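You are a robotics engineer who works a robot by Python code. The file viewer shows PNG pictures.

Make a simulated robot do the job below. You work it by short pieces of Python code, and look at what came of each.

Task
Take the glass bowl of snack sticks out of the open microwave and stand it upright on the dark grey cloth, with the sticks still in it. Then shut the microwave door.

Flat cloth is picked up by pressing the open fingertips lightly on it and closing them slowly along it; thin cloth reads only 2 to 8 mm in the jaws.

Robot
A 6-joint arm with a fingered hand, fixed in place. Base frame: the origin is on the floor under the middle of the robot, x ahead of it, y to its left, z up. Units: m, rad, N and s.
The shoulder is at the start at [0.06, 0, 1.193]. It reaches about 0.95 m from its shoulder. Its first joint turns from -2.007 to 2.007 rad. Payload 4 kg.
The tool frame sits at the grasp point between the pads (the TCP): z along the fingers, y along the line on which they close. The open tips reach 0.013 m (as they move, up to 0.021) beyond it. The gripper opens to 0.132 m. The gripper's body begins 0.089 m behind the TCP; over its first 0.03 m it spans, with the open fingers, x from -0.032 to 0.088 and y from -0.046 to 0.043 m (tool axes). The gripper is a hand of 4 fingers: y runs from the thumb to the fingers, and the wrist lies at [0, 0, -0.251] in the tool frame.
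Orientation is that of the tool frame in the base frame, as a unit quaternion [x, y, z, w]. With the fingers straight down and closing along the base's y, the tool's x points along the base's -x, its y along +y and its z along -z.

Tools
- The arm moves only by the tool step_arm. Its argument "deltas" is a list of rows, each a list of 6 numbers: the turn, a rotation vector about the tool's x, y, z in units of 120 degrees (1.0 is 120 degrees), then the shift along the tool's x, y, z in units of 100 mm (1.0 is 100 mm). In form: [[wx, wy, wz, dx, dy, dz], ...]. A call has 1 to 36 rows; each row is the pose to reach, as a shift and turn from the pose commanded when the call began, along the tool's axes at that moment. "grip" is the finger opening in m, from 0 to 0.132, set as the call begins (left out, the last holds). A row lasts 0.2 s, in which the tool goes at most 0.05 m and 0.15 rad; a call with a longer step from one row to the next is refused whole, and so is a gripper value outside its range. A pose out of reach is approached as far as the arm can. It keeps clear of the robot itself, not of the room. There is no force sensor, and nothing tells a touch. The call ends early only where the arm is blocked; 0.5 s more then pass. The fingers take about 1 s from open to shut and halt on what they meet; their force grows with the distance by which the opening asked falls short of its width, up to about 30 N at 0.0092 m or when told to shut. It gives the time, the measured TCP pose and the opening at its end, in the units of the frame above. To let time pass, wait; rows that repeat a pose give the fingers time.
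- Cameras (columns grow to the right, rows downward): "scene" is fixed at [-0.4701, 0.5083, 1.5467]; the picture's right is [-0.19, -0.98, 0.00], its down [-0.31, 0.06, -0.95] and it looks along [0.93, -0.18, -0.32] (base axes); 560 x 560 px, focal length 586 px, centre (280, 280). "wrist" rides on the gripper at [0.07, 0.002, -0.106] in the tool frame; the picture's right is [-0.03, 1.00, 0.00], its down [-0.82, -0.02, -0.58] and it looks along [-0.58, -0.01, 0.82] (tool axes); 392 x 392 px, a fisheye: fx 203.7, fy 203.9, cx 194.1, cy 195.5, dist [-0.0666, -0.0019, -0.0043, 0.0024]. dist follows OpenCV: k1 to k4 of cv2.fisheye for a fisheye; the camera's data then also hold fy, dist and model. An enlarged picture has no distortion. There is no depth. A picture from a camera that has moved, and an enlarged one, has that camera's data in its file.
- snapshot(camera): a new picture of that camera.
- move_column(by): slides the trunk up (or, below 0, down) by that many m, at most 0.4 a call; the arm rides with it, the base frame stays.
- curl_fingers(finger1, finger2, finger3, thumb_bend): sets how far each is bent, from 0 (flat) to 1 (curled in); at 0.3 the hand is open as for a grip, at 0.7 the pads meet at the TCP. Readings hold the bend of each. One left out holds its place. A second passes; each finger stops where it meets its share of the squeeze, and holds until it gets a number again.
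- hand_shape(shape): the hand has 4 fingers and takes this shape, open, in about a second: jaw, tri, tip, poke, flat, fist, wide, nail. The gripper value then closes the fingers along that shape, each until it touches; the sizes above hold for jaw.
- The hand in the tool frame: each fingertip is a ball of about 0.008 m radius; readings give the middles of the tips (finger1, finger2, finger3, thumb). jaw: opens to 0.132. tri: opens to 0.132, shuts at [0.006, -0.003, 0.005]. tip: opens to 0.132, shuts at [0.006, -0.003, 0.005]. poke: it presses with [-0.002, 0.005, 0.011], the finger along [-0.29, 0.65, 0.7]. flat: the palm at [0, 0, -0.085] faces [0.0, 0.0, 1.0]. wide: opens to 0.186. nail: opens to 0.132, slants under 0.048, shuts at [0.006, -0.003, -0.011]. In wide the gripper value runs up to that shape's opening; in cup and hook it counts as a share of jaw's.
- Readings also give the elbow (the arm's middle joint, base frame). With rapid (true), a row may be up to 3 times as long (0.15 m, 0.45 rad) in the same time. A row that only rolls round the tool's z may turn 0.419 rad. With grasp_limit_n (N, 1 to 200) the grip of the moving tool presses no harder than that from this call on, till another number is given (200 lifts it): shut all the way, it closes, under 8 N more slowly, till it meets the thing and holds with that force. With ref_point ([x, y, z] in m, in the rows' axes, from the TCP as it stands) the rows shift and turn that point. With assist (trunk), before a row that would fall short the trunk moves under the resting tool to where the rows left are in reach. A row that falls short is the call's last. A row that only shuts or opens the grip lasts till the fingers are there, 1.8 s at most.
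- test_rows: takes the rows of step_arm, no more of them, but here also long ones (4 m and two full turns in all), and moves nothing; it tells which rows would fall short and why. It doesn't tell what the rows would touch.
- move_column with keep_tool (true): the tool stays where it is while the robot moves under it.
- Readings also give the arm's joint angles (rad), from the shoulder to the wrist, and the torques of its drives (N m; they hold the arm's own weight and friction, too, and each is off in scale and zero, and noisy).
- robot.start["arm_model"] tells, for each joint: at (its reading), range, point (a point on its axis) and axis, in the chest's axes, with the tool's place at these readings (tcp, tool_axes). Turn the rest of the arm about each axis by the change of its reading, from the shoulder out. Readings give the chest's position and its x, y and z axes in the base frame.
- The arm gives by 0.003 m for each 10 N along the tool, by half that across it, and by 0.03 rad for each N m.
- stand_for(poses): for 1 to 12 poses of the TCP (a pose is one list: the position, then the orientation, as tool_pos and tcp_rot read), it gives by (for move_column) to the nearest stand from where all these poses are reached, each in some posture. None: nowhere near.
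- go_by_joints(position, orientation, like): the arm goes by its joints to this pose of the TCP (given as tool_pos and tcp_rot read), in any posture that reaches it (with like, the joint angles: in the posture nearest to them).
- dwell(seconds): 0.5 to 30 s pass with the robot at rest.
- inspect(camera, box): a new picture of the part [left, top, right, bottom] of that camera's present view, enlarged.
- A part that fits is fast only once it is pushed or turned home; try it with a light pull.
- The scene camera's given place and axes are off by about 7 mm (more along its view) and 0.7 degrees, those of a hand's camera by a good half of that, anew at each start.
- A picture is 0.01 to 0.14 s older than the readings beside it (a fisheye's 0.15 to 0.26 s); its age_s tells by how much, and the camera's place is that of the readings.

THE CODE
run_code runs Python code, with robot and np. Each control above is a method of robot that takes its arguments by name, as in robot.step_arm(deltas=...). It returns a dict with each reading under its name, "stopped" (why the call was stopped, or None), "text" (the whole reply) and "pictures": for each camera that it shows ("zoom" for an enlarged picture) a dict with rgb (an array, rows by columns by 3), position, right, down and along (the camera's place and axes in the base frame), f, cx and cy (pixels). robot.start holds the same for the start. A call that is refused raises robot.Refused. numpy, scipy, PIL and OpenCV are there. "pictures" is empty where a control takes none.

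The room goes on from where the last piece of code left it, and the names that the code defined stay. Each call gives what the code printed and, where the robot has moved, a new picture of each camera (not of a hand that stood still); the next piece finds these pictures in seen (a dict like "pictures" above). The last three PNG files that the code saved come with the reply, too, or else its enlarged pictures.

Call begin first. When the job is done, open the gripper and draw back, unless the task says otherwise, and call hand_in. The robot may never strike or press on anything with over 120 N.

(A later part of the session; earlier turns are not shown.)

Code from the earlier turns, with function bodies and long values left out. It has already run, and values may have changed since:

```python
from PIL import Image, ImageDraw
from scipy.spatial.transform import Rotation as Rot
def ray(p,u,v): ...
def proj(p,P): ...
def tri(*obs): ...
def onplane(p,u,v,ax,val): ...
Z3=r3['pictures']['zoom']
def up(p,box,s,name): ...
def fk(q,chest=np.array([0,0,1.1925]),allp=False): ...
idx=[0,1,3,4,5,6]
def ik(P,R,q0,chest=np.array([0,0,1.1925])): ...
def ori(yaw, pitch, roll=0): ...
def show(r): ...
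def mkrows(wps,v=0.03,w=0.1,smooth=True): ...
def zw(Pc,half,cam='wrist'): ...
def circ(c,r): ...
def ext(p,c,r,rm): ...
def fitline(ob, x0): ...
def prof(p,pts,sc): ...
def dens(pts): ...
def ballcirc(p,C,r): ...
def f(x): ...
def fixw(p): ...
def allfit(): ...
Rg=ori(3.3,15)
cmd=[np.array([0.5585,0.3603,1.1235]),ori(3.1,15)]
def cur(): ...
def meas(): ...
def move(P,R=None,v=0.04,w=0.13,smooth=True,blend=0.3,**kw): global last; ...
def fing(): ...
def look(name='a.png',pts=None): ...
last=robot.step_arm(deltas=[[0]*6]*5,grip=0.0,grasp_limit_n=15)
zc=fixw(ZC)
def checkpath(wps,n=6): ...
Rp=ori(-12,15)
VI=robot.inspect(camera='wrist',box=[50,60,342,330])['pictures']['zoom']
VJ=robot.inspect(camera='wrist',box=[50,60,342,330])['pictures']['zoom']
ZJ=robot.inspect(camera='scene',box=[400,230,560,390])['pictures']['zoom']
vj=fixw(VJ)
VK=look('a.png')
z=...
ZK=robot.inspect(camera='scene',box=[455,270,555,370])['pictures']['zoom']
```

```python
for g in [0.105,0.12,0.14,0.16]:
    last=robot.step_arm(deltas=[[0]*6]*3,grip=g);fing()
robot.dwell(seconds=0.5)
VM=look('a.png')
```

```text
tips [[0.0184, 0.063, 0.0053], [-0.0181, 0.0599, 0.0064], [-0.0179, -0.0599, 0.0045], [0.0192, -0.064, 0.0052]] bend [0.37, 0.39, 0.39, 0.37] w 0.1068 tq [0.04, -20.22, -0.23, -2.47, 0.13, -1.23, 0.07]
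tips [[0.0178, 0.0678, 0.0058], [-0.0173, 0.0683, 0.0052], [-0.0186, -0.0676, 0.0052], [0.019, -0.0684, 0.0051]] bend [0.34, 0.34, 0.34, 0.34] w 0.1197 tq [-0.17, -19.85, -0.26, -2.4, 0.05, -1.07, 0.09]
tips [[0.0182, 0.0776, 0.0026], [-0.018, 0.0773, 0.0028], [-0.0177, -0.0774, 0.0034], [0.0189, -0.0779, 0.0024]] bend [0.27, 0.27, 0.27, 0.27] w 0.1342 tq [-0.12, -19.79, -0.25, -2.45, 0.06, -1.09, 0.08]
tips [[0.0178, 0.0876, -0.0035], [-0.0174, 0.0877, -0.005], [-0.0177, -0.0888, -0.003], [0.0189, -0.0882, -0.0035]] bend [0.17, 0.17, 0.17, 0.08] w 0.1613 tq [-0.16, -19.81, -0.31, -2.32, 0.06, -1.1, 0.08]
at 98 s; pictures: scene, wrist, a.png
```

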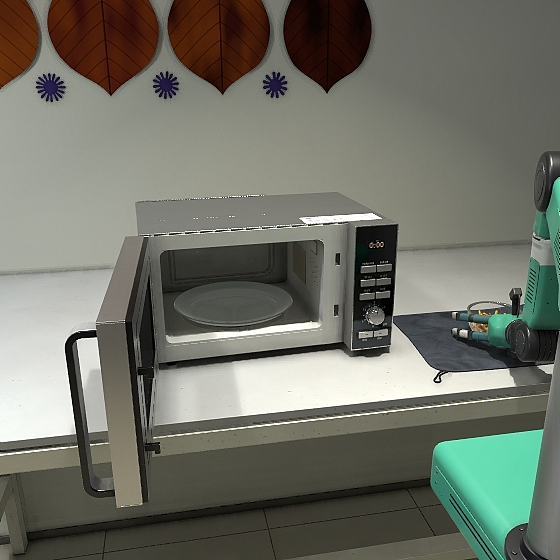

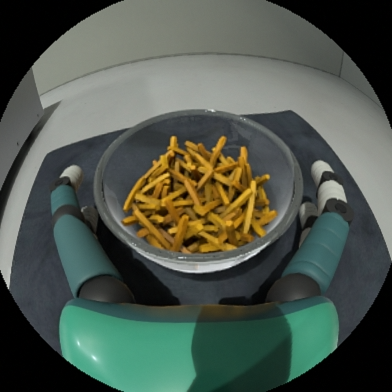

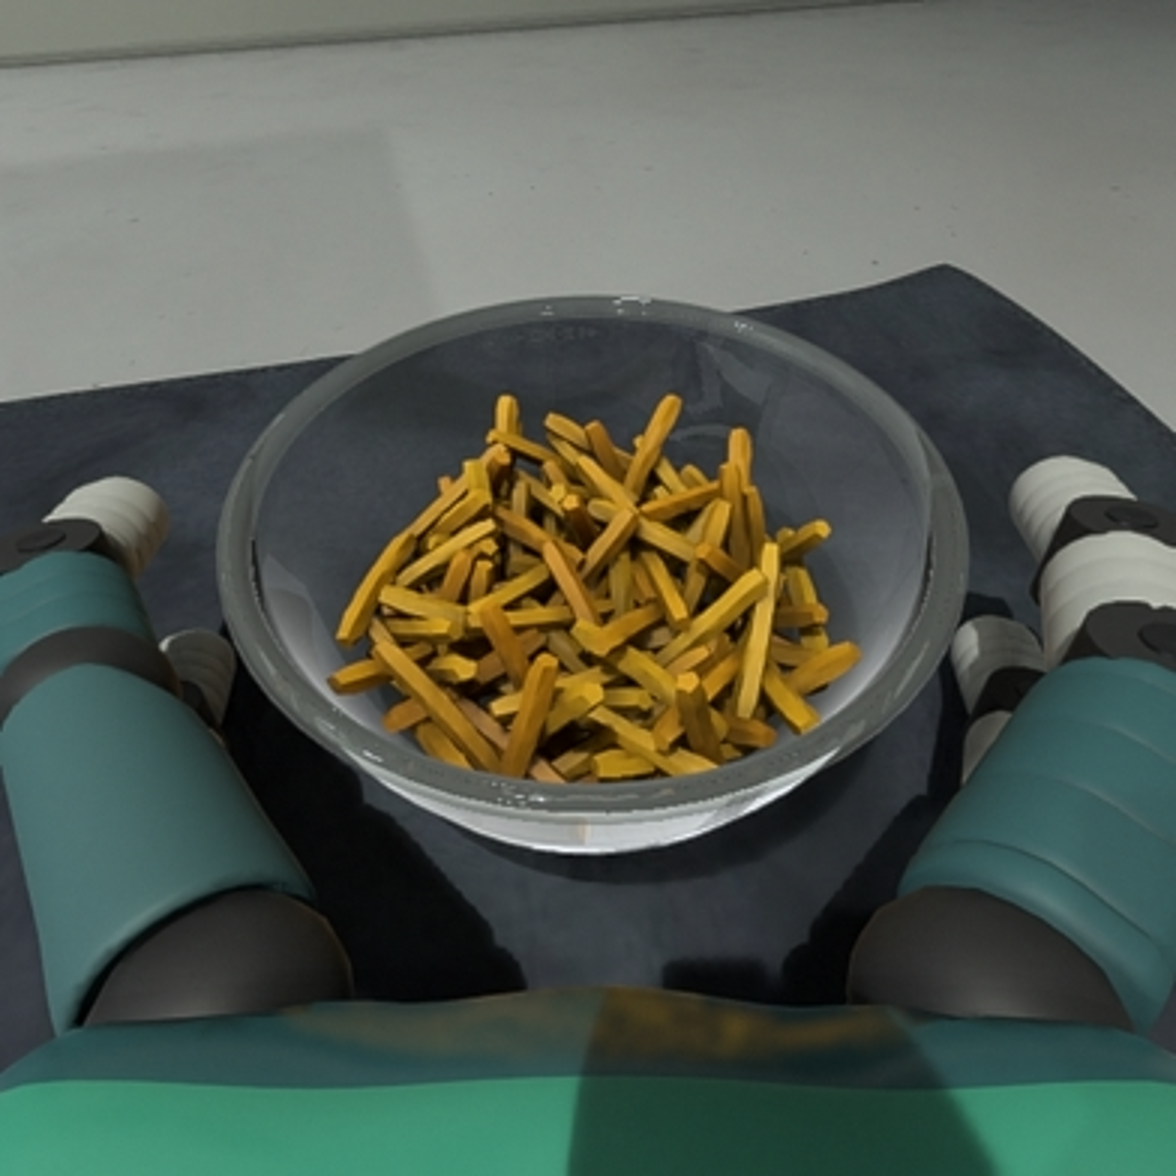

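```python
P,R=cur()
move(P-0.045*R[:,2]+[0,0,0.02],Rp,v=0.012)
move([0.59,-0.185,1.20],Rp,v=0.03)
robot.dwell(seconds=0.5)
VN=look('a.png')
move([0.58,-0.15,1.42],Rp,v=0.04)
last=robot.hand_shape(shape='jaw');fing()
wps=[([0.50,0.28,1.42],ori(3,25)),([0.36,0.50,1.42],ori(5,50))]
checkpath(wps)
print(last['chest position'])
```

```text
t 100.0 P [ 0.6022 -0.1902  1.0511] yaw -12.4 pitch 15.1 yz 0.007 w 0.1613 stop None q [0.426, 0.86, 0.0, 2.353, -0.206, -1.375, 1.55]
t 102.1 P [ 0.5888 -0.186   1.201 ] yaw -11.8 pitch 15.1 yz 0.002 w 0.1613 stop None q [0.431, 0.405, 0.0, 2.4, -0.258, -0.981, 1.658]
t 104.8 P [ 0.5786 -0.1502  1.4203] yaw -11.8 pitch 15.1 yz 0.002 w 0.1613 stop None q [0.34, -0.061, 0.0, 2.087, -0.593, -0.229, 2.115]
tips [[0.0185, 0.0756, 0.0054], [-0.0184, 0.0732, 0.0051], [-0.0175, -0.0738, 0.0051], [0.0188, -0.0735, 0.0046]] bend [0.3, 0.3, 0.3, 0.21] w 0.1319 tq [-0.16, -8.11, -0.26, -7.28, 0.21, -0.93, 0.07]
[ 0.566 -0.078  1.42 ] [ 0.14 -0.14  0.    2.14  0.16 -0.14  1.41] 0.0 wrist [ 0.33 -0.04  1.49] elbow [0.04 0.   1.58]
[ 0.553 -0.007  1.42 ] [-0.09 -0.18  0.    2.15  1.21 -0.21  0.43] 0.0 wrist [0.32 0.02 1.5 ] elbow [ 0.03 -0.    1.58]
[0.54  0.065 1.42 ] [-0.33 -0.18  0.    2.13  1.57 -0.38  0.14] 0.0 wrist [0.3  0.08 1.51] elbow [ 0.03 -0.01  1.58]
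[0.527 0.137 1.42 ] [-0.56 -0.15  0.    2.08  1.71 -0.55  0.07] 0.0 wrist [0.29 0.15 1.51] elbow [ 0.04 -0.01  1.58]
[0.513 0.208 1.42 ] [-0.75 -0.07  0.    1.98  1.81 -0.69  0.04] 0.0 wrist [0.28 0.21 1.52] elbow [0.07 0.01 1.58]
[0.5  0.28 1.42] [-0.9   0.02  0.    1.86  1.89 -0.8   0.01] 0.0 wrist [0.27 0.27 1.53] elbow [0.09 0.04 1.58]

[0.477 0.317 1.42 ] [-0.99  0.06  0.    1.75  2.03 -0.9  -0.09] 0.0 wrist [0.26 0.3  1.54] elbow [0.09 0.05 1.58]
[0.453 0.353 1.42 ] [-1.08  0.12  0.    1.63  2.15 -1.01 -0.17] 0.0 wrist [0.24 0.34 1.56] elbow [0.1  0.07 1.57]
[0.43 0.39 1.42] [-1.14  0.19  0.    1.49  2.25 -1.12 -0.23] 0.0 wrist [0.23 0.38 1.57] elbow [0.11 0.1  1.57]
[0.407 0.427 1.42 ] [-1.2   0.27  0.    1.32  2.34 -1.23 -0.29] 0.0 wrist [0.22 0.41 1.59] elbow [0.11 0.13 1.56]
[0.383 0.463 1.42 ] [-1.25  0.37  0.    1.13  2.42 -1.35 -0.34] 0.0 wrist [0.21 0.45 1.6 ] elbow [0.12 0.17 1.54]
[0.36 0.5  1.42] [-1.29  0.5   0.    0.88  2.5  -1.49 -0.41] 0.0 wrist [0.2  0.49 1.61] elbow [0.12 0.21 1.52]

[-0.0013, -0.0009, 1.1914]
at 106 s; pictures: scene, wrist, a.png
```

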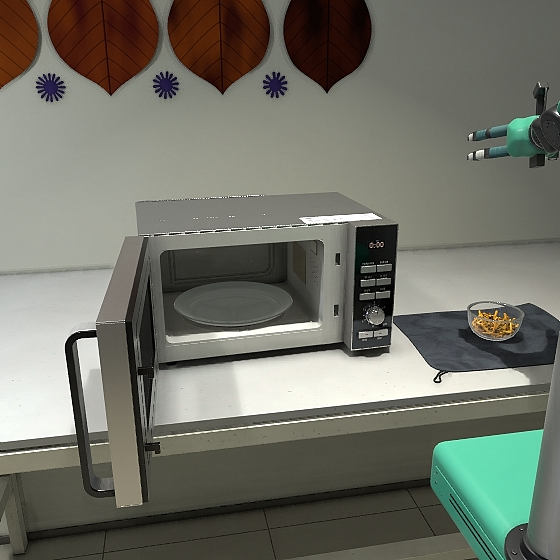

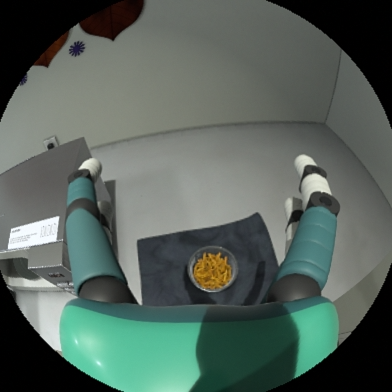

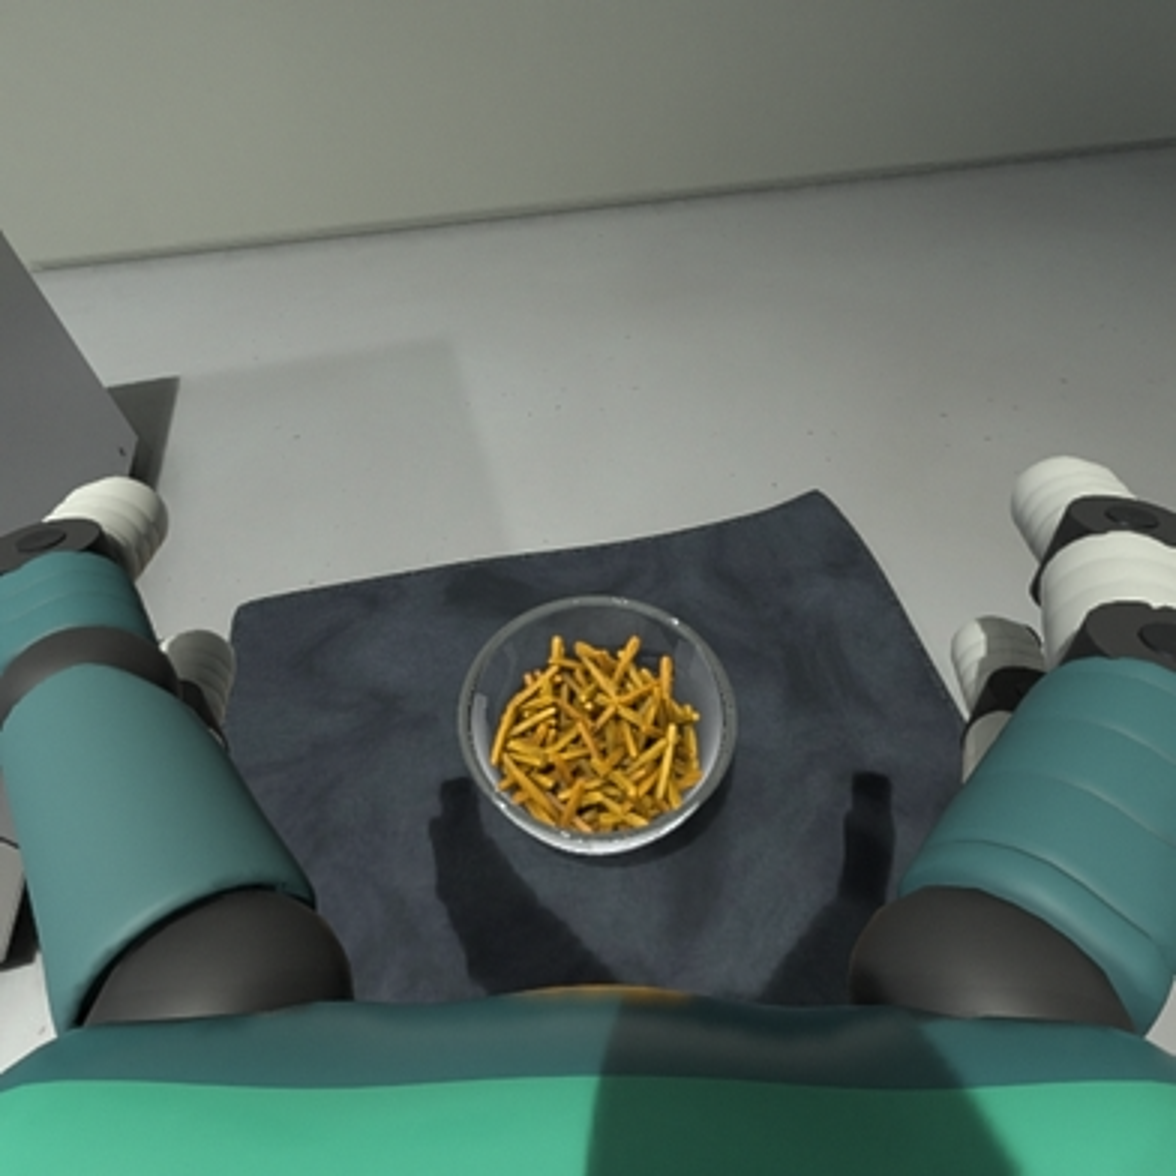

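```python
move([0.58,-0.12,1.42],ori(-12,0))
move([0.50,0.28,1.42],ori(0,10))
move([0.36,0.44,1.42],ori(35,35));robot.dwell(seconds=0.5)
D1=robot.inspect(camera='wrist',box=[60,70,330,320])['pictures']['zoom'];WD1=robot.snapshot(camera='wrist')['pictures']['wrist']
move([0.30,0.55,1.37],ori(5,35));robot.dwell(seconds=0.5)
D2=robot.inspect(camera='wrist',box=[60,70,330,320])['pictures']['zoom'];WD2=robot.snapshot(camera='wrist')['pictures']['wrist']
Image.fromarray(D1['rgb']).resize((1176,1176),Image.BICUBIC).save('a.png')
Image.fromarray(D2['rgb']).resize((1176,1176),Image.BICUBIC).save('b.png')
```

```text
t 106.9 P [ 0.5804 -0.1195  1.4196] yaw -12.0 pitch 0.0 yz -0.003 w 0.132 stop None q [0.243, -0.024, 0.0, 2.29, -0.052, -0.695, 1.614]
t 110.6 P [0.4987 0.281  1.4195] yaw -0.3 pitch 9.7 yz 0.002 w 0.132 stop None q [-0.972, 0.063, 0.0, 2.032, 1.41, -0.974, 0.522]
t 113.0 P [0.3613 0.4401 1.4187] yaw 35.0 pitch 34.9 yz 0.001 w 0.132 stop None q [-1.182, 0.021, 0.0, 1.733, 2.349, -0.672, -0.548]
t 115.6 P [0.2992 0.5499 1.3704] yaw 5.1 pitch 34.9 yz 0.002 w 0.132 stop None q [-1.506, 0.532, 0.0, 1.147, 2.171, -1.384, 0.0]
at 116 s; pictures: scene, wrist, a.png, b.png
```

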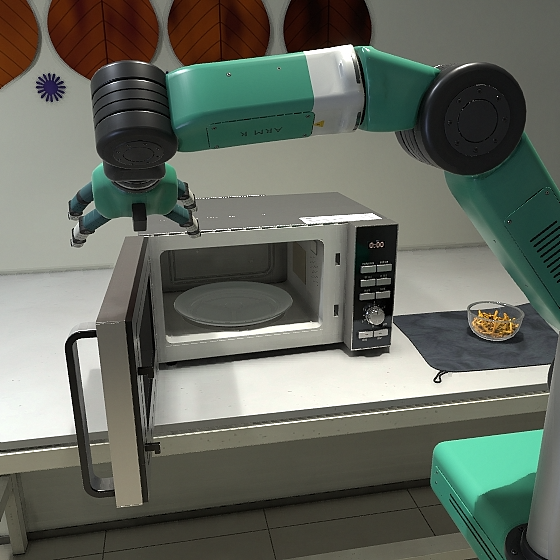

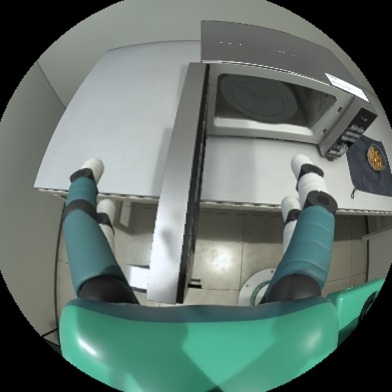

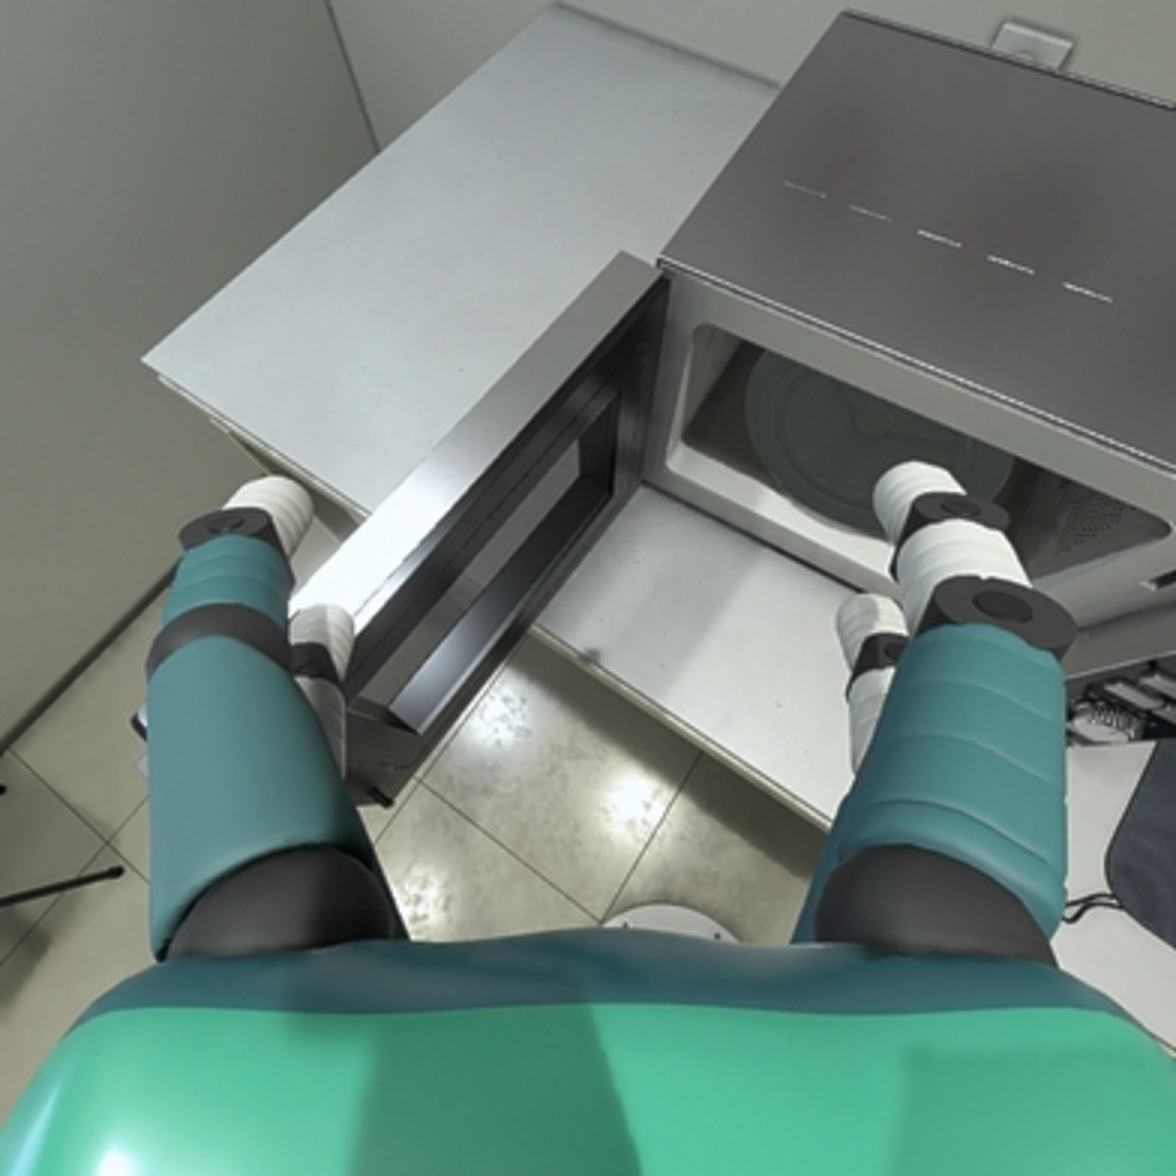

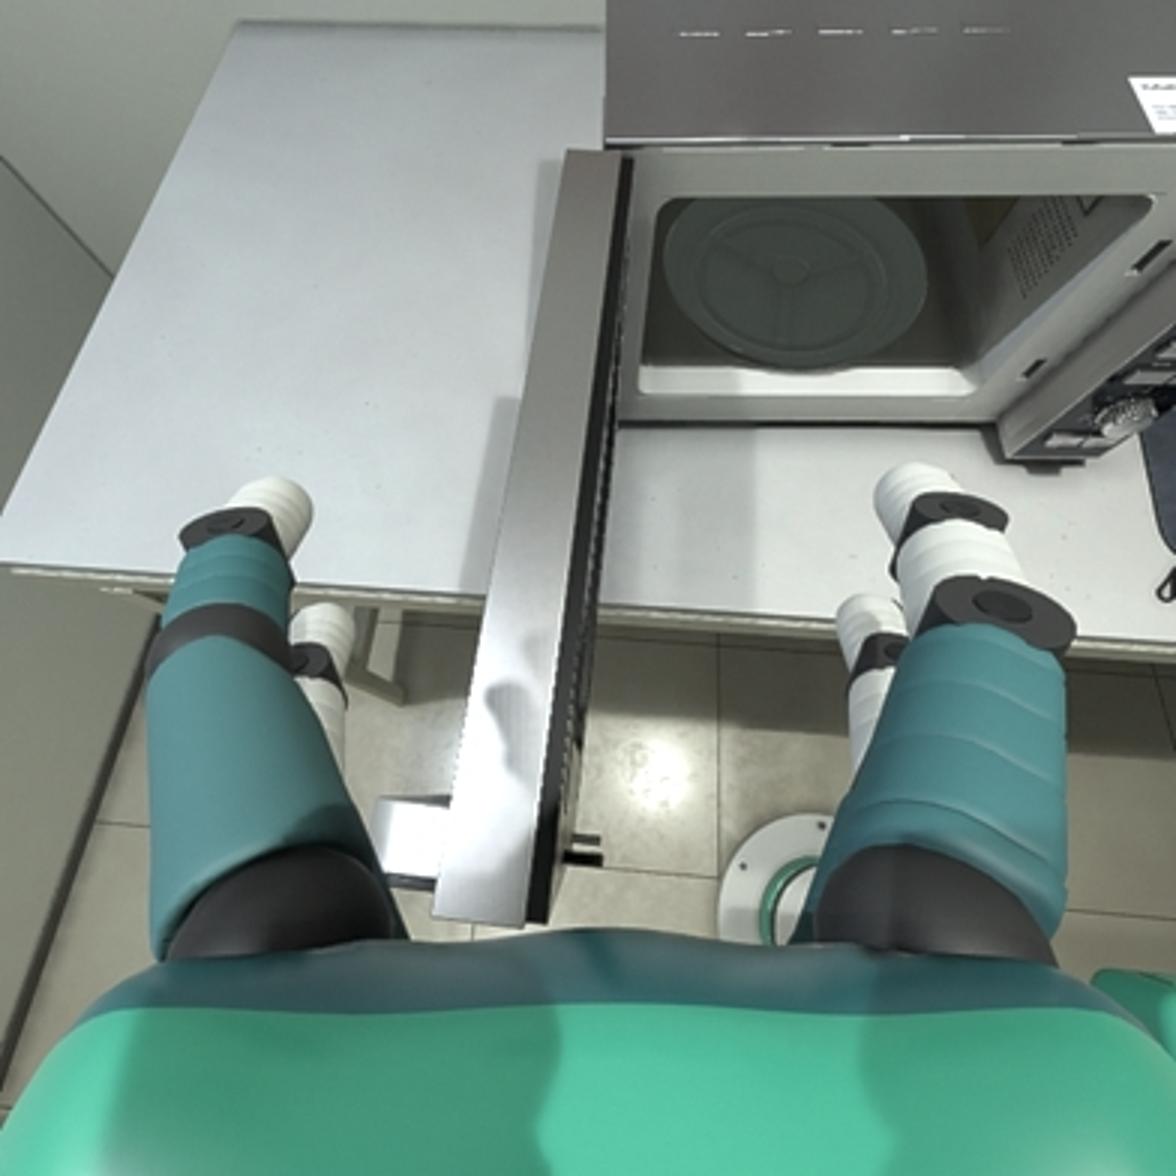

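```python
d1,d2=fixw(D1),fixw(D2)
print('outer top hinge end',tri((d1,623/3,250/3),(d2,568/3,150/3)))
print('inner top hinge end',tri((d1,670/3,278/3),(d2,634/3,157/3)))
print('body corner',tri((d1,657/3,261/3),(d2,605/3,141/3)))
print('outer top free end',tri((Z3,168,213),(d2,432/3,916/3)))
zt=1.265
for n,uv in [('outer hinge',(568,150)),('inner hinge',(634,157)),('outer free',(432,916)),('inner free',(548,922)),('body corner',(605,141)),('body front',(1176,143))]:
    print(n,onplane(d2,uv[0]/3,uv[1]/3,2,zt))
for uv in [(382,797),(449,798),(437,880)]: print('handle',onplane(d2,uv[0]/3,uv[1]/3,2,1.252))
ZS=robot.inspect(camera='scene',box=[130,150,410,430])['pictures']['zoom']
```

```text
outer top hinge end (array([0.6153, 0.5875, 1.2726]), [0.0004, 0.0004])
inner top hinge end (array([0.6095, 0.5473, 1.2735]), [0.0006, 0.0006])
body corner (array([0.621 , 0.5645, 1.2728]), [0.0014, 0.0014])
outer top free end (array([0.2058, 0.5995, 1.2773]), [0.0002, 0.0002])
outer hinge [0.6268 0.5886 1.265 ]
inner hinge [0.6222 0.547  1.265 ]
outer free [0.2032 0.6026 1.265 ]
inner free [0.2048 0.5597 1.265 ]
body corner [0.6363 0.5659 1.265 ]
body front [0.6502 0.2175 1.265 ]
handle [0.2419 0.6341 1.252 ]
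handle [0.2437 0.606  1.252 ]
handle [0.2131 0.6059 1.252 ]
at 116 s; pictures: 139_zoom.png
```

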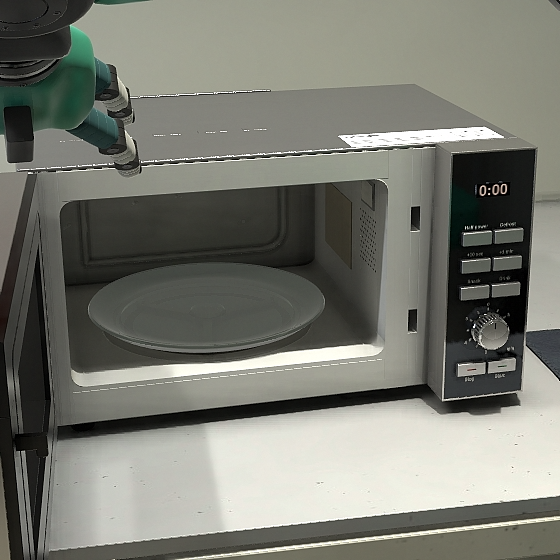

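```python
Hg=np.array([0.607,0.559])
def dpt(phi,u,n,z):
    a=np.radians(273.3-phi);b=np.radians(183.3-phi)
    return np.r_[Hg+u*np.array([np.cos(a),np.sin(a)])+n*np.array([np.cos(b),np.sin(b)]),z]
tipLL=np.array([-0.018,-0.074,0.005])
def st1(phi,n=0.043,z=1.245,u=0.27):
    R=ori((95-phi)*0.45-2,50)
    return dpt(phi,u,n,z)-R@tipLL,R
wps=[st1(95,0.065,1.32),st1(95,0.065),st1(95),st1(80),st1(65),st1(48),st1(48,0.06,1.33)]
checkpath(wps,n=1)
```

```text
[0.347 0.558 1.335] [-1.35  0.71  0.    0.78  2.46 -1.52 -0.2 ] 0.0 wrist [0.19 0.56 1.53] elbow [0.12 0.27 1.46]

[0.347 0.558 1.26 ] [-1.35  0.68  0.    1.07  2.43 -1.31 -0.02] 0.0 wrist [0.19 0.56 1.45] elbow [0.12 0.27 1.47]

[0.346 0.536 1.26 ] [-1.34  0.61  0.    1.2   2.42 -1.26  0.01] 0.0 wrist [0.18 0.54 1.45] elbow [0.12 0.25 1.49]

[0.351 0.466 1.26 ] [-1.29  0.39  0.    1.6   2.36 -1.03  0.01] 0.0 wrist [0.19 0.45 1.45] elbow [0.11 0.17 1.54]

[0.374 0.398 1.26 ] [-1.17  0.21  0.    1.87  2.32 -0.81 -0.09] 0.0 wrist [0.22 0.37 1.45] elbow [0.11 0.11 1.57]

[0.421 0.331 1.26 ] [-0.93  0.09  0.    2.03  2.38 -0.55 -0.41] 0.0 wrist [0.27 0.28 1.45] elbow [0.1  0.06 1.58]

[0.409 0.343 1.345] [-0.98  0.03  0.    1.8   2.57 -0.8  -0.63] 0.0 wrist [0.26 0.29 1.54] elbow [0.09 0.04 1.58]
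at 116 s; pictures: none, as the robot has not moved
```

```python
move(*st1(95,0.065,1.32),v=0.025)
move(*st1(95,0.065),v=0.015);fing()
robot.dwell(seconds=0.5)
z=robot.inspect(camera='scene',box=[50,170,250,370])['pictures']['zoom']
```

```text
t 117.4 P [0.3476 0.5568 1.3345] yaw -2.4 pitch 50.0 yz 0.003 w 0.132 stop None q [-1.351, 0.703, 0.0, 0.784, 2.457, -1.52, -0.195]
t 119.4 P [0.347  0.5571 1.2605] yaw -2.2 pitch 49.9 yz 0.001 w 0.132 stop None q [-1.353, 0.682, 0.0, 1.073, 2.428, -1.314, -0.019]
tips [[0.018, 0.0753, 0.0052], [-0.0184, 0.0732, 0.0051], [-0.0175, -0.0738, 0.0051], [0.0188, -0.0735, 0.0046]] bend [0.3, 0.3, 0.3, 0.27] w 0.132 tq [-0.52, -20.08, -0.25, -6.18, -0.66, 0.14, 0.11]
at 120 s; pictures: scene, wrist, 143_zoom.png
```

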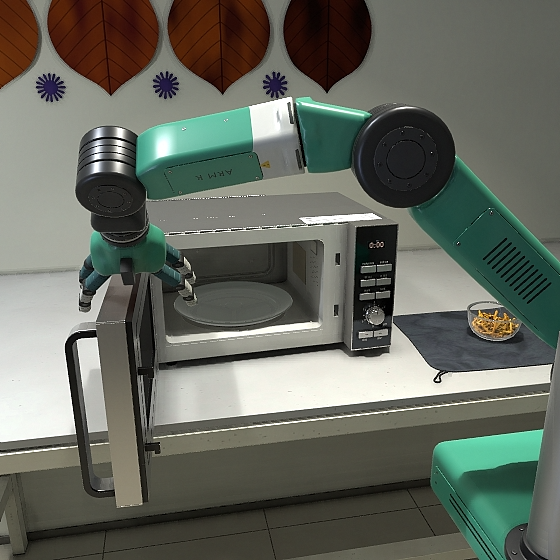

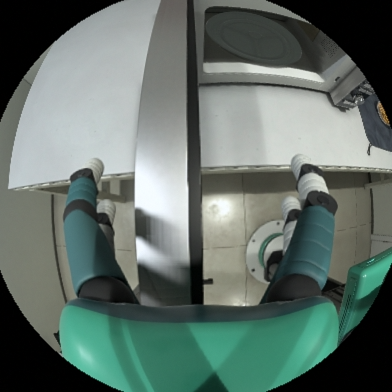

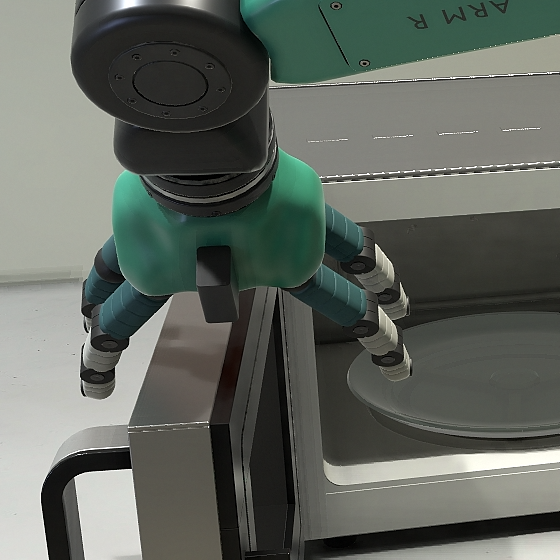

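```python
def movepath(poses,blend=0.3,**kw):
    global last
    P0,R0=cur()
    rows=[list(np.r_[Rot.from_matrix(R0.T@R).as_rotvec()/np.radians(120),R0.T@(P-P0)/0.1]) for P,R in poses]
    last=robot.step_arm(deltas=rows,**kw);show(last)
    P,R=poses[-1];Pm,Rm=meas()
    if last['stopped'] or np.linalg.norm(Pm-P)>0.008:
        print('!! off',Pm-P,last['text'][:400])
        if last['stopped']: blend=1
    cmd[0]=P+blend*(Pm-P);cmd[1]=R@Rot.from_rotvec(blend*Rot.from_matrix(R.T@Rm).as_rotvec()).as_matrix()
def ease(a,b,n): return a+(b-a)*(1-np.cos(np.pi*np.arange(1,n+1)/n))/2
move(*st1(95,0.043),v=0.005);fing()
movepath([st1(p) for p in ease(95,83,12)]);fing()
robot.dwell(seconds=0.5)
```

```text
t 121.7 P [0.3463 0.5353 1.2609] yaw -2.2 pitch 50.0 yz 0.002 w 0.132 stop None q [-1.344, 0.616, 0.0, 1.203, 2.416, -1.264, 0.017]
tips [[0.018, 0.0753, 0.0052], [-0.0184, 0.0732, 0.0051], [-0.0175, -0.0738, 0.0051], [0.0188, -0.0735, 0.0046]] bend [0.3, 0.3, 0.3, 0.27] w 0.132 tq [0.19, -19.95, -0.23, -6.29, -0.68, -0.02, 0.03]
t 124.4 P [0.3481 0.4801 1.2603] yaw 3.2 pitch 49.9 yz 0.002 w 0.132 stop None q [-1.307, 0.428, 0.0, 1.534, 2.37, -1.073, 0.024]
tips [[0.018, 0.0753, 0.0052], [-0.0184, 0.0732, 0.0051], [-0.0175, -0.0738, 0.0051], [0.0188, -0.0735, 0.0046]] bend [0.3, 0.3, 0.3, 0.27] w 0.132 tq [0.21, -17.03, -0.28, -6.36, -0.74, 0.09, 0.11]
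at 125 s; pictures: scene, wrist
```

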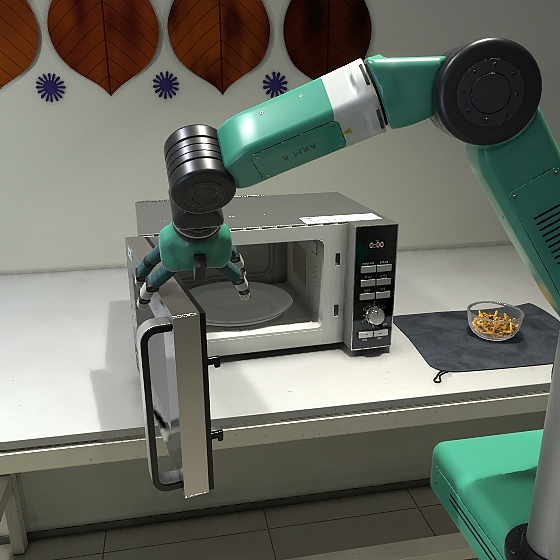

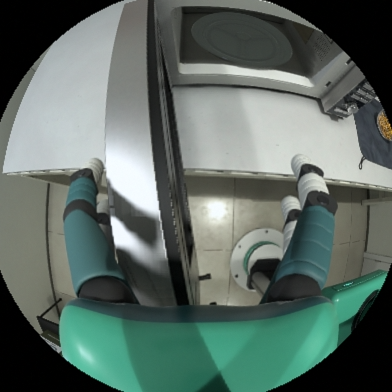

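```python
movepath([st1(p) for p in ease(83,48,24)]);fing()
robot.dwell(seconds=0.5)
```

```text
t 129.7 P [0.4208 0.332  1.2583] yaw 19.5 pitch 50.0 yz -0.004 w 0.1317 stop None q [-0.925, 0.091, 0.0, 2.033, 2.377, -0.539, -0.405]
tips [[0.018, 0.0753, 0.0052], [-0.0184, 0.0732, 0.0051], [-0.0175, -0.0738, 0.0051], [0.0188, -0.0735, 0.0046]] bend [0.3, 0.3, 0.3, 0.3] w 0.1317 tq [0.34, -10.92, -0.31, -6.33, -0.26, 0.38, 0.04]
at 130 s; pictures: scene, wrist
```

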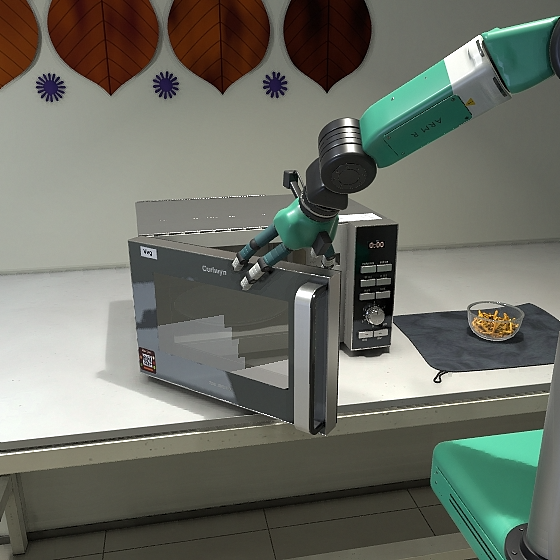

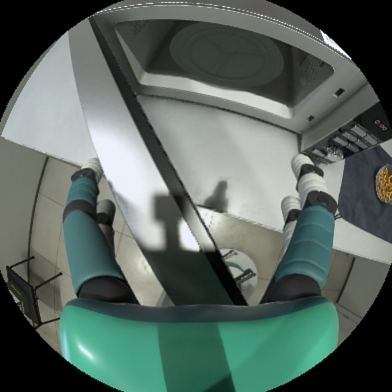

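```python
move(*st1(48,0.055),v=0.008)
move(*st1(48,0.06,1.35),v=0.02)
last=robot.hand_shape(shape='fist');fing()
def st2(phi,n=0.031,z=1.222,u=0.285):
    R=ori(3.3-phi*0.75,15)
    return dpt(phi,u,n,z),R
wps=[st2(48,0.09,1.36),st2(48,0.09),st2(48),st2(36),st2(24),st2(12),st2(0)]
checkpath(wps,n=2)
```

```text
t 131.2 P [0.4127 0.3394 1.2605] yaw 19.5 pitch 50.0 yz -0.004 w 0.1317 stop None q [-0.958, 0.094, 0.0, 2.026, 2.365, -0.562, -0.37]
t 133.4 P [0.4088 0.3434 1.3652] yaw 19.5 pitch 50.0 yz -0.004 w 0.1317 stop None q [-0.974, 0.028, 0.0, 1.745, 2.609, -0.848, -0.679]
tips [[0.0182, 0.001, 0.0087], [-0.0185, 0.0033, 0.0084], [-0.0187, -0.0033, 0.0079], [0.0184, -0.0052, 0.0021]] bend [0.71, 0.71, 0.71, 0.69] w 0.0 tq [-0.08, -9.79, -0.28, -6.94, -0.39, 0.55, 0.08]
[0.376 0.381 1.363] [-1.32  0.25  0.    1.65  2.09 -1.32  0.16] 0.0 wrist [0.17 0.42 1.5 ] elbow [0.09 0.13 1.56]
[0.343 0.42  1.36 ] [-1.43  0.63  0.    1.26  1.97 -1.87  0.44] 0.0 wrist [0.14 0.55 1.43] elbow [0.1  0.26 1.49]

[0.343 0.42  1.291] [-1.43  0.69  0.    1.39  2.02 -1.8   0.62] 0.0 wrist [0.14 0.55 1.36] elbow [0.1  0.27 1.47]
[0.343 0.42  1.222] [-1.43  0.77  0.    1.47  2.05 -1.72  0.77] 0.0 wrist [0.14 0.55 1.29] elbow [0.1  0.3  1.45]

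[0.364 0.399 1.222] [-1.39  0.73  0.    1.56  2.02 -1.67  0.79] 0.0 wrist [0.16 0.53 1.29] elbow [0.11 0.28 1.46]
[0.384 0.378 1.222] [-1.34  0.7   0.    1.63  1.99 -1.63  0.82] 0.0 wrist [0.18 0.51 1.29] elbow [0.12 0.27 1.47]

[0.406 0.357 1.222] [-1.3   0.63  0.    1.77  1.91 -1.52  0.86] 0.0 wrist [0.19 0.47 1.29] elbow [0.13 0.25 1.48]
[0.427 0.336 1.222] [-1.25  0.57  0.    1.9   1.81 -1.42  0.9 ] 0.0 wrist [0.2  0.43 1.29] elbow [0.14 0.23 1.5 ]

[0.452 0.32  1.222] [-1.18  0.53  0.    2.    1.68 -1.33  0.94] 0.0 wrist [0.22 0.4  1.29] elbow [0.15 0.21 1.51]
[0.477 0.303 1.222] [-1.11  0.49  0.    2.09  1.54 -1.24  0.98] 0.0 wrist [0.24 0.36 1.29] elbow [0.16 0.19 1.52]

[0.505 0.293 1.222] [-1.02  0.46  0.    2.14  1.39 -1.16  1.02] 0.0 wrist [0.27 0.34 1.29] elbow [0.17 0.18 1.52]
[0.533 0.282 1.222] [-0.92  0.44  0.    2.17  1.22 -1.07  1.06] 0.0 wrist [0.29 0.31 1.29] elbow [0.18 0.16 1.53]

[0.563 0.277 1.222] [-0.83  0.44  0.    2.17  1.04 -1.    1.11] 0.0 wrist [0.32 0.28 1.29] elbow [0.2  0.15 1.53]
[0.592 0.273 1.222] [-0.73  0.45  0.    2.16  0.86 -0.92  1.16] 0.0 wrist [0.35 0.26 1.29] elbow [0.21 0.14 1.53]
at 135 s; pictures: scene, wrist
```

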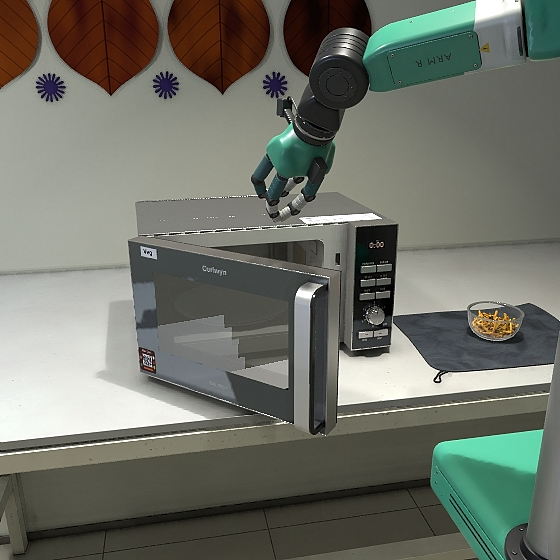

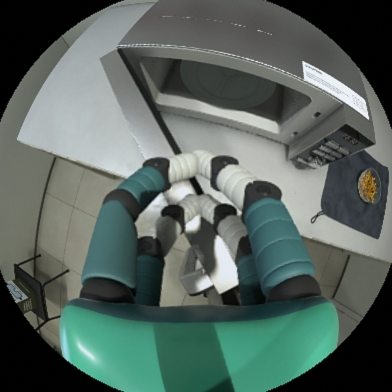

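```python
last=robot.hand_shape(shape='jaw')
last=robot.step_arm(deltas=[[0]*6],grip=0.0,grasp_limit_n=15);fing()
def st2(phi,n=0.043,z=1.222,u=0.285):
    R=ori(3.3-phi*0.75,15)
    return dpt(phi,u,n,z),R
move(*st2(48,0.10,1.37),w=0.11)
move(*st2(48,0.10),v=0.025);fing()
robot.dwell(seconds=0.5)
z=robot.inspect(camera='scene',box=[110,180,370,440])['pictures']['zoom']
```

```text
tips [[0.0178, 0.007, 0.0054], [-0.0179, 0.0059, 0.0059], [-0.0186, -0.0062, 0.0064], [0.0197, -0.0073, 0.0065]] bend [0.71, 0.7, 0.7, 0.7] w 0.0 tq [-0.12, -9.61, -0.33, -7.04, -0.42, 0.49, 0.08]
t 145.1 P [0.3358 0.425  1.3706] yaw -32.6 pitch 15.2 yz 0.002 w 0.0 stop None q [-1.443, 0.639, 0.0, 1.216, 1.969, -1.897, 0.407]
t 147.6 P [0.3368 0.4267 1.2214] yaw -32.5 pitch 15.2 yz 0.003 w 0.0 stop None q [-1.443, 0.785, 0.0, 1.449, 2.054, -1.735, 0.761]
tips [[0.018, 0.0045, 0.0059], [-0.0185, 0.0045, 0.0059], [-0.0178, -0.0055, 0.0056], [0.0195, -0.0058, 0.0043]] bend [0.72, 0.71, 0.71, 0.7] w 0.0 tq [-0.34, -21.19, -0.3, -4.96, -0.71, -0.67, 0.11]
at 148 s; pictures: scene, wrist, 161_zoom.png
```

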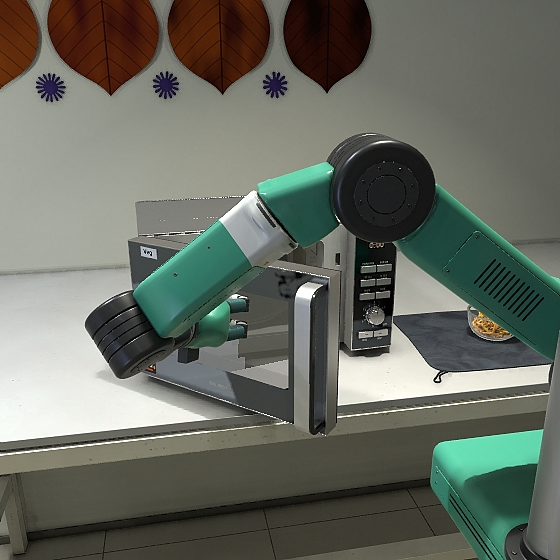

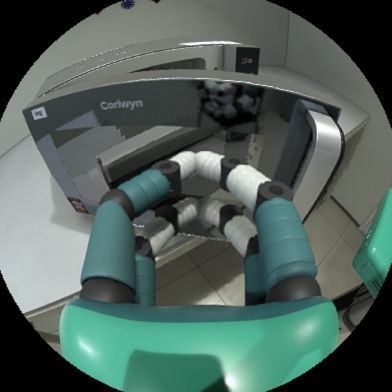

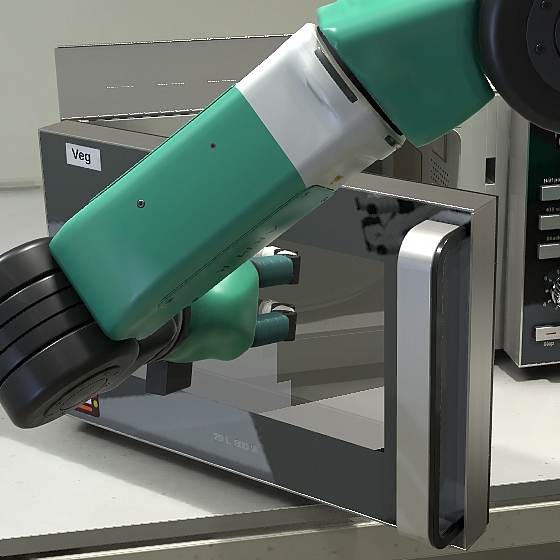

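```python
def st2(phi,n=0.047,z=1.226,u=0.285):
    R=ori(3.3-phi*0.75,15)
    return dpt(phi,u,n,z),R
move(*st2(48),v=0.008);fing()
movepath([st2(p) for p in ease(48,8,28)]);fing()
robot.dwell(seconds=0.5)
z=robot.inspect(camera='wrist',box=[60,30,380,300])['pictures']['zoom'];Image.fromarray(z['rgb']).resize((784,784),Image.BICUBIC).save('a.png')
z=robot.inspect(camera='scene',box=[130,150,410,430])['pictures']['zoom'];Image.fromarray(z['rgb']).save('b.png')
```

```text
t 150.6 P [0.3741 0.3891 1.2264] yaw -32.8 pitch 14.7 yz -0.001 w 0.0 stop None q [-1.365, 0.717, 0.0, 1.585, 2.007, -1.658, 0.799]
tips [[0.018, 0.0045, 0.0059], [-0.0185, 0.0045, 0.0059], [-0.0178, -0.0055, 0.0056], [0.0195, -0.0058, 0.0043]] bend [0.72, 0.71, 0.71, 0.7] w 0.0 tq [0.18, -20.04, -0.21, -4.8, -0.82, -0.69, 0.08]
t 156.5 P [0.5358 0.2792 1.2257] yaw -2.7 pitch 15.1 yz -0.001 w 0.0 stop None q [-0.894, 0.419, 0.0, 2.208, 1.129, -1.04, 1.093]
tips [[0.018, 0.0045, 0.0059], [-0.0185, 0.0045, 0.0059], [-0.0178, -0.0055, 0.0056], [0.0195, -0.0058, 0.0043]] bend [0.72, 0.71, 0.71, 0.7] w 0.0 tq [0.01, -15.15, -0.25, -4.79, -0.46, -0.89, 0.12]
at 157 s; pictures: scene, wrist, a.png, b.png
```

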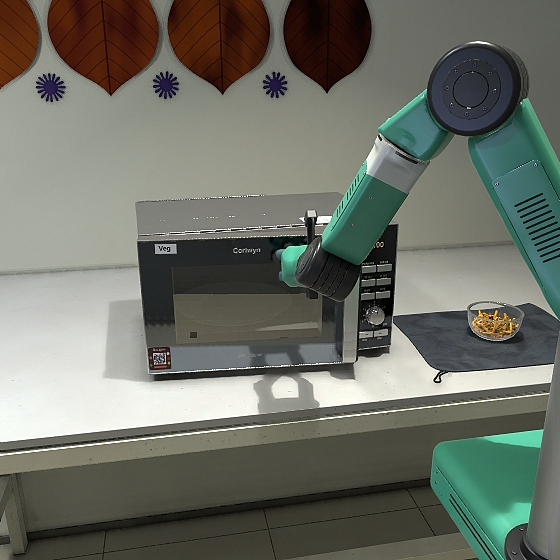

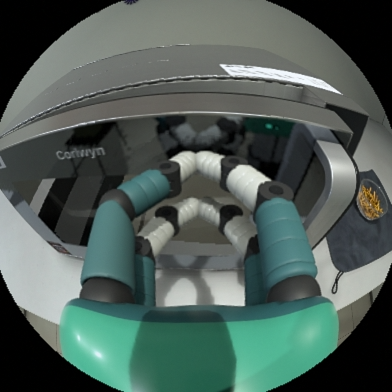

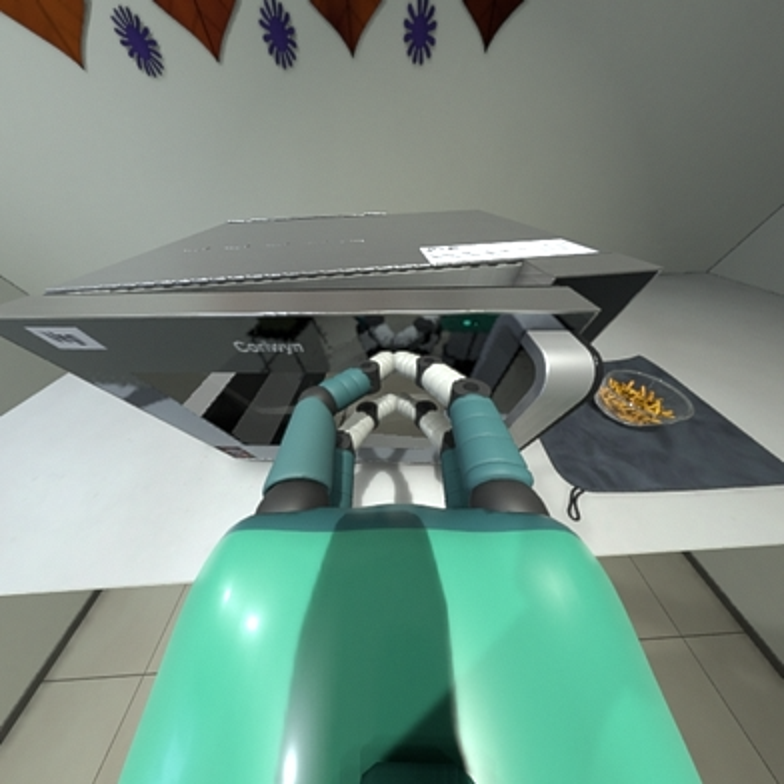

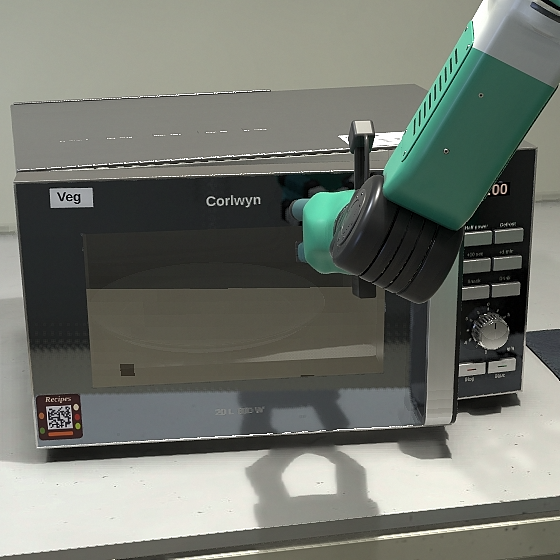

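```python
def jac(q):
    q=np.array(q,float);P0=fk(q)[0];J=[]
    for i in idx:
        qq=q.copy();qq[i]+=1e-5;J.append((fk(qq)[0]-P0)/1e-5)
    return np.array(J)
tq0=np.array(last['joint torques'])[idx]
def force():
    dt=np.array(last['joint torques'])[idx]-tq0;w=np.array([1,0.3,1,2,2,1])
    return np.linalg.lstsq(jac(last['joint angles'])*w[:,None],dt*w,rcond=None)[0]
def pushto(phi):
    global last
    P,R=st2(phi)
    import io,contextlib
    with contextlib.redirect_stdout(io.StringIO()): movepath([(P,R)]*2,blend=0)
    F=force();print('phi %.1f'%phi,'lag',((np.array(last['tool_pos'])-P)*1000).round(1),'F',F.round(1),'stop',last['stopped'],'tipz',[t[2] for t in last['fingertips']]);return F
for phi in [7,6,5,4.5,4,3.5,3,2.5,2,1.5,1,0.5,0]:
    F=pushto(phi)
    if abs(F[0])>25 or last['stopped']: break
z=robot.inspect(camera='wrist',box=[200,50,380,200])['pictures']['zoom'];Image.fromarray(z['rgb']).resize((784,784),Image.BICUBIC).save('a.png')
```

```text
phi 7.0 lag [-0.4 -1.3 -0.4] F [-0.1 -0.2 -0. ] stop None tipz [0.0059, 0.0059, 0.0056, 0.0043]
phi 6.0 lag [-1.1 -0.5  0.9] F [ 1.3  0.1 -0.2] stop None tipz [0.0059, 0.0059, 0.0056, 0.0043]
phi 5.0 lag [ 0.2  0.6 -0.4] F [-0.3 -0.   0.3] stop None tipz [0.0059, 0.0059, 0.0056, 0.0043]
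phi 4.5 lag [-0.4 -0.2  0.2] F [0.7 0.  0. ] stop None tipz [0.0059, 0.0059, 0.0056, 0.0043]
phi 4.0 lag [-0.5 -0.4  0.6] F [-0.8 -0.2  0.2] stop None tipz [0.0059, 0.0059, 0.0056, 0.0043]
phi 3.5 lag [ 0.2 -0.8 -0.2] F [-0.5 -0.3  0.2] stop None tipz [0.0059, 0.0059, 0.0056, 0.0043]
phi 3.0 lag [-2.3  0.4  0.8] F [ 0.7  0.2 -0.1] stop None tipz [0.0059, 0.0059, 0.0056, 0.0043]
phi 2.5 lag [-0.2  0.3 -0.8] F [ 0.1 -0.1  0.2] stop None tipz [0.0059, 0.0059, 0.0056, 0.0043]
phi 2.0 lag [-0.3  0.3 -0.6] F [ 1.9  0.3 -0.4] stop None tipz [0.0059, 0.0059, 0.0056, 0.0043]
phi 1.5 lag [-0.1  0.  -0.7] F [0.6 0.1 0.1] stop None tipz [0.0059, 0.0059, 0.0056, 0.0043]
phi 1.0 lag [ 0.6 -0.6 -1.2] F [ 1.5  0.2 -0.3] stop None tipz [0.0059, 0.0059, 0.0056, 0.0043]
phi 0.5 lag [-0.4 -0.  -0.1] F [-0.1 -0.4  0.1] stop None tipz [0.0059, 0.0059, 0.0056, 0.0043]
phi 0.0 lag [-1.5  0.4 -0.7] F [4.8 0.1 0.2] stop None tipz [0.0059, 0.0059, 0.0056, 0.0043]
at 164 s; pictures: scene, wrist, a.png
```

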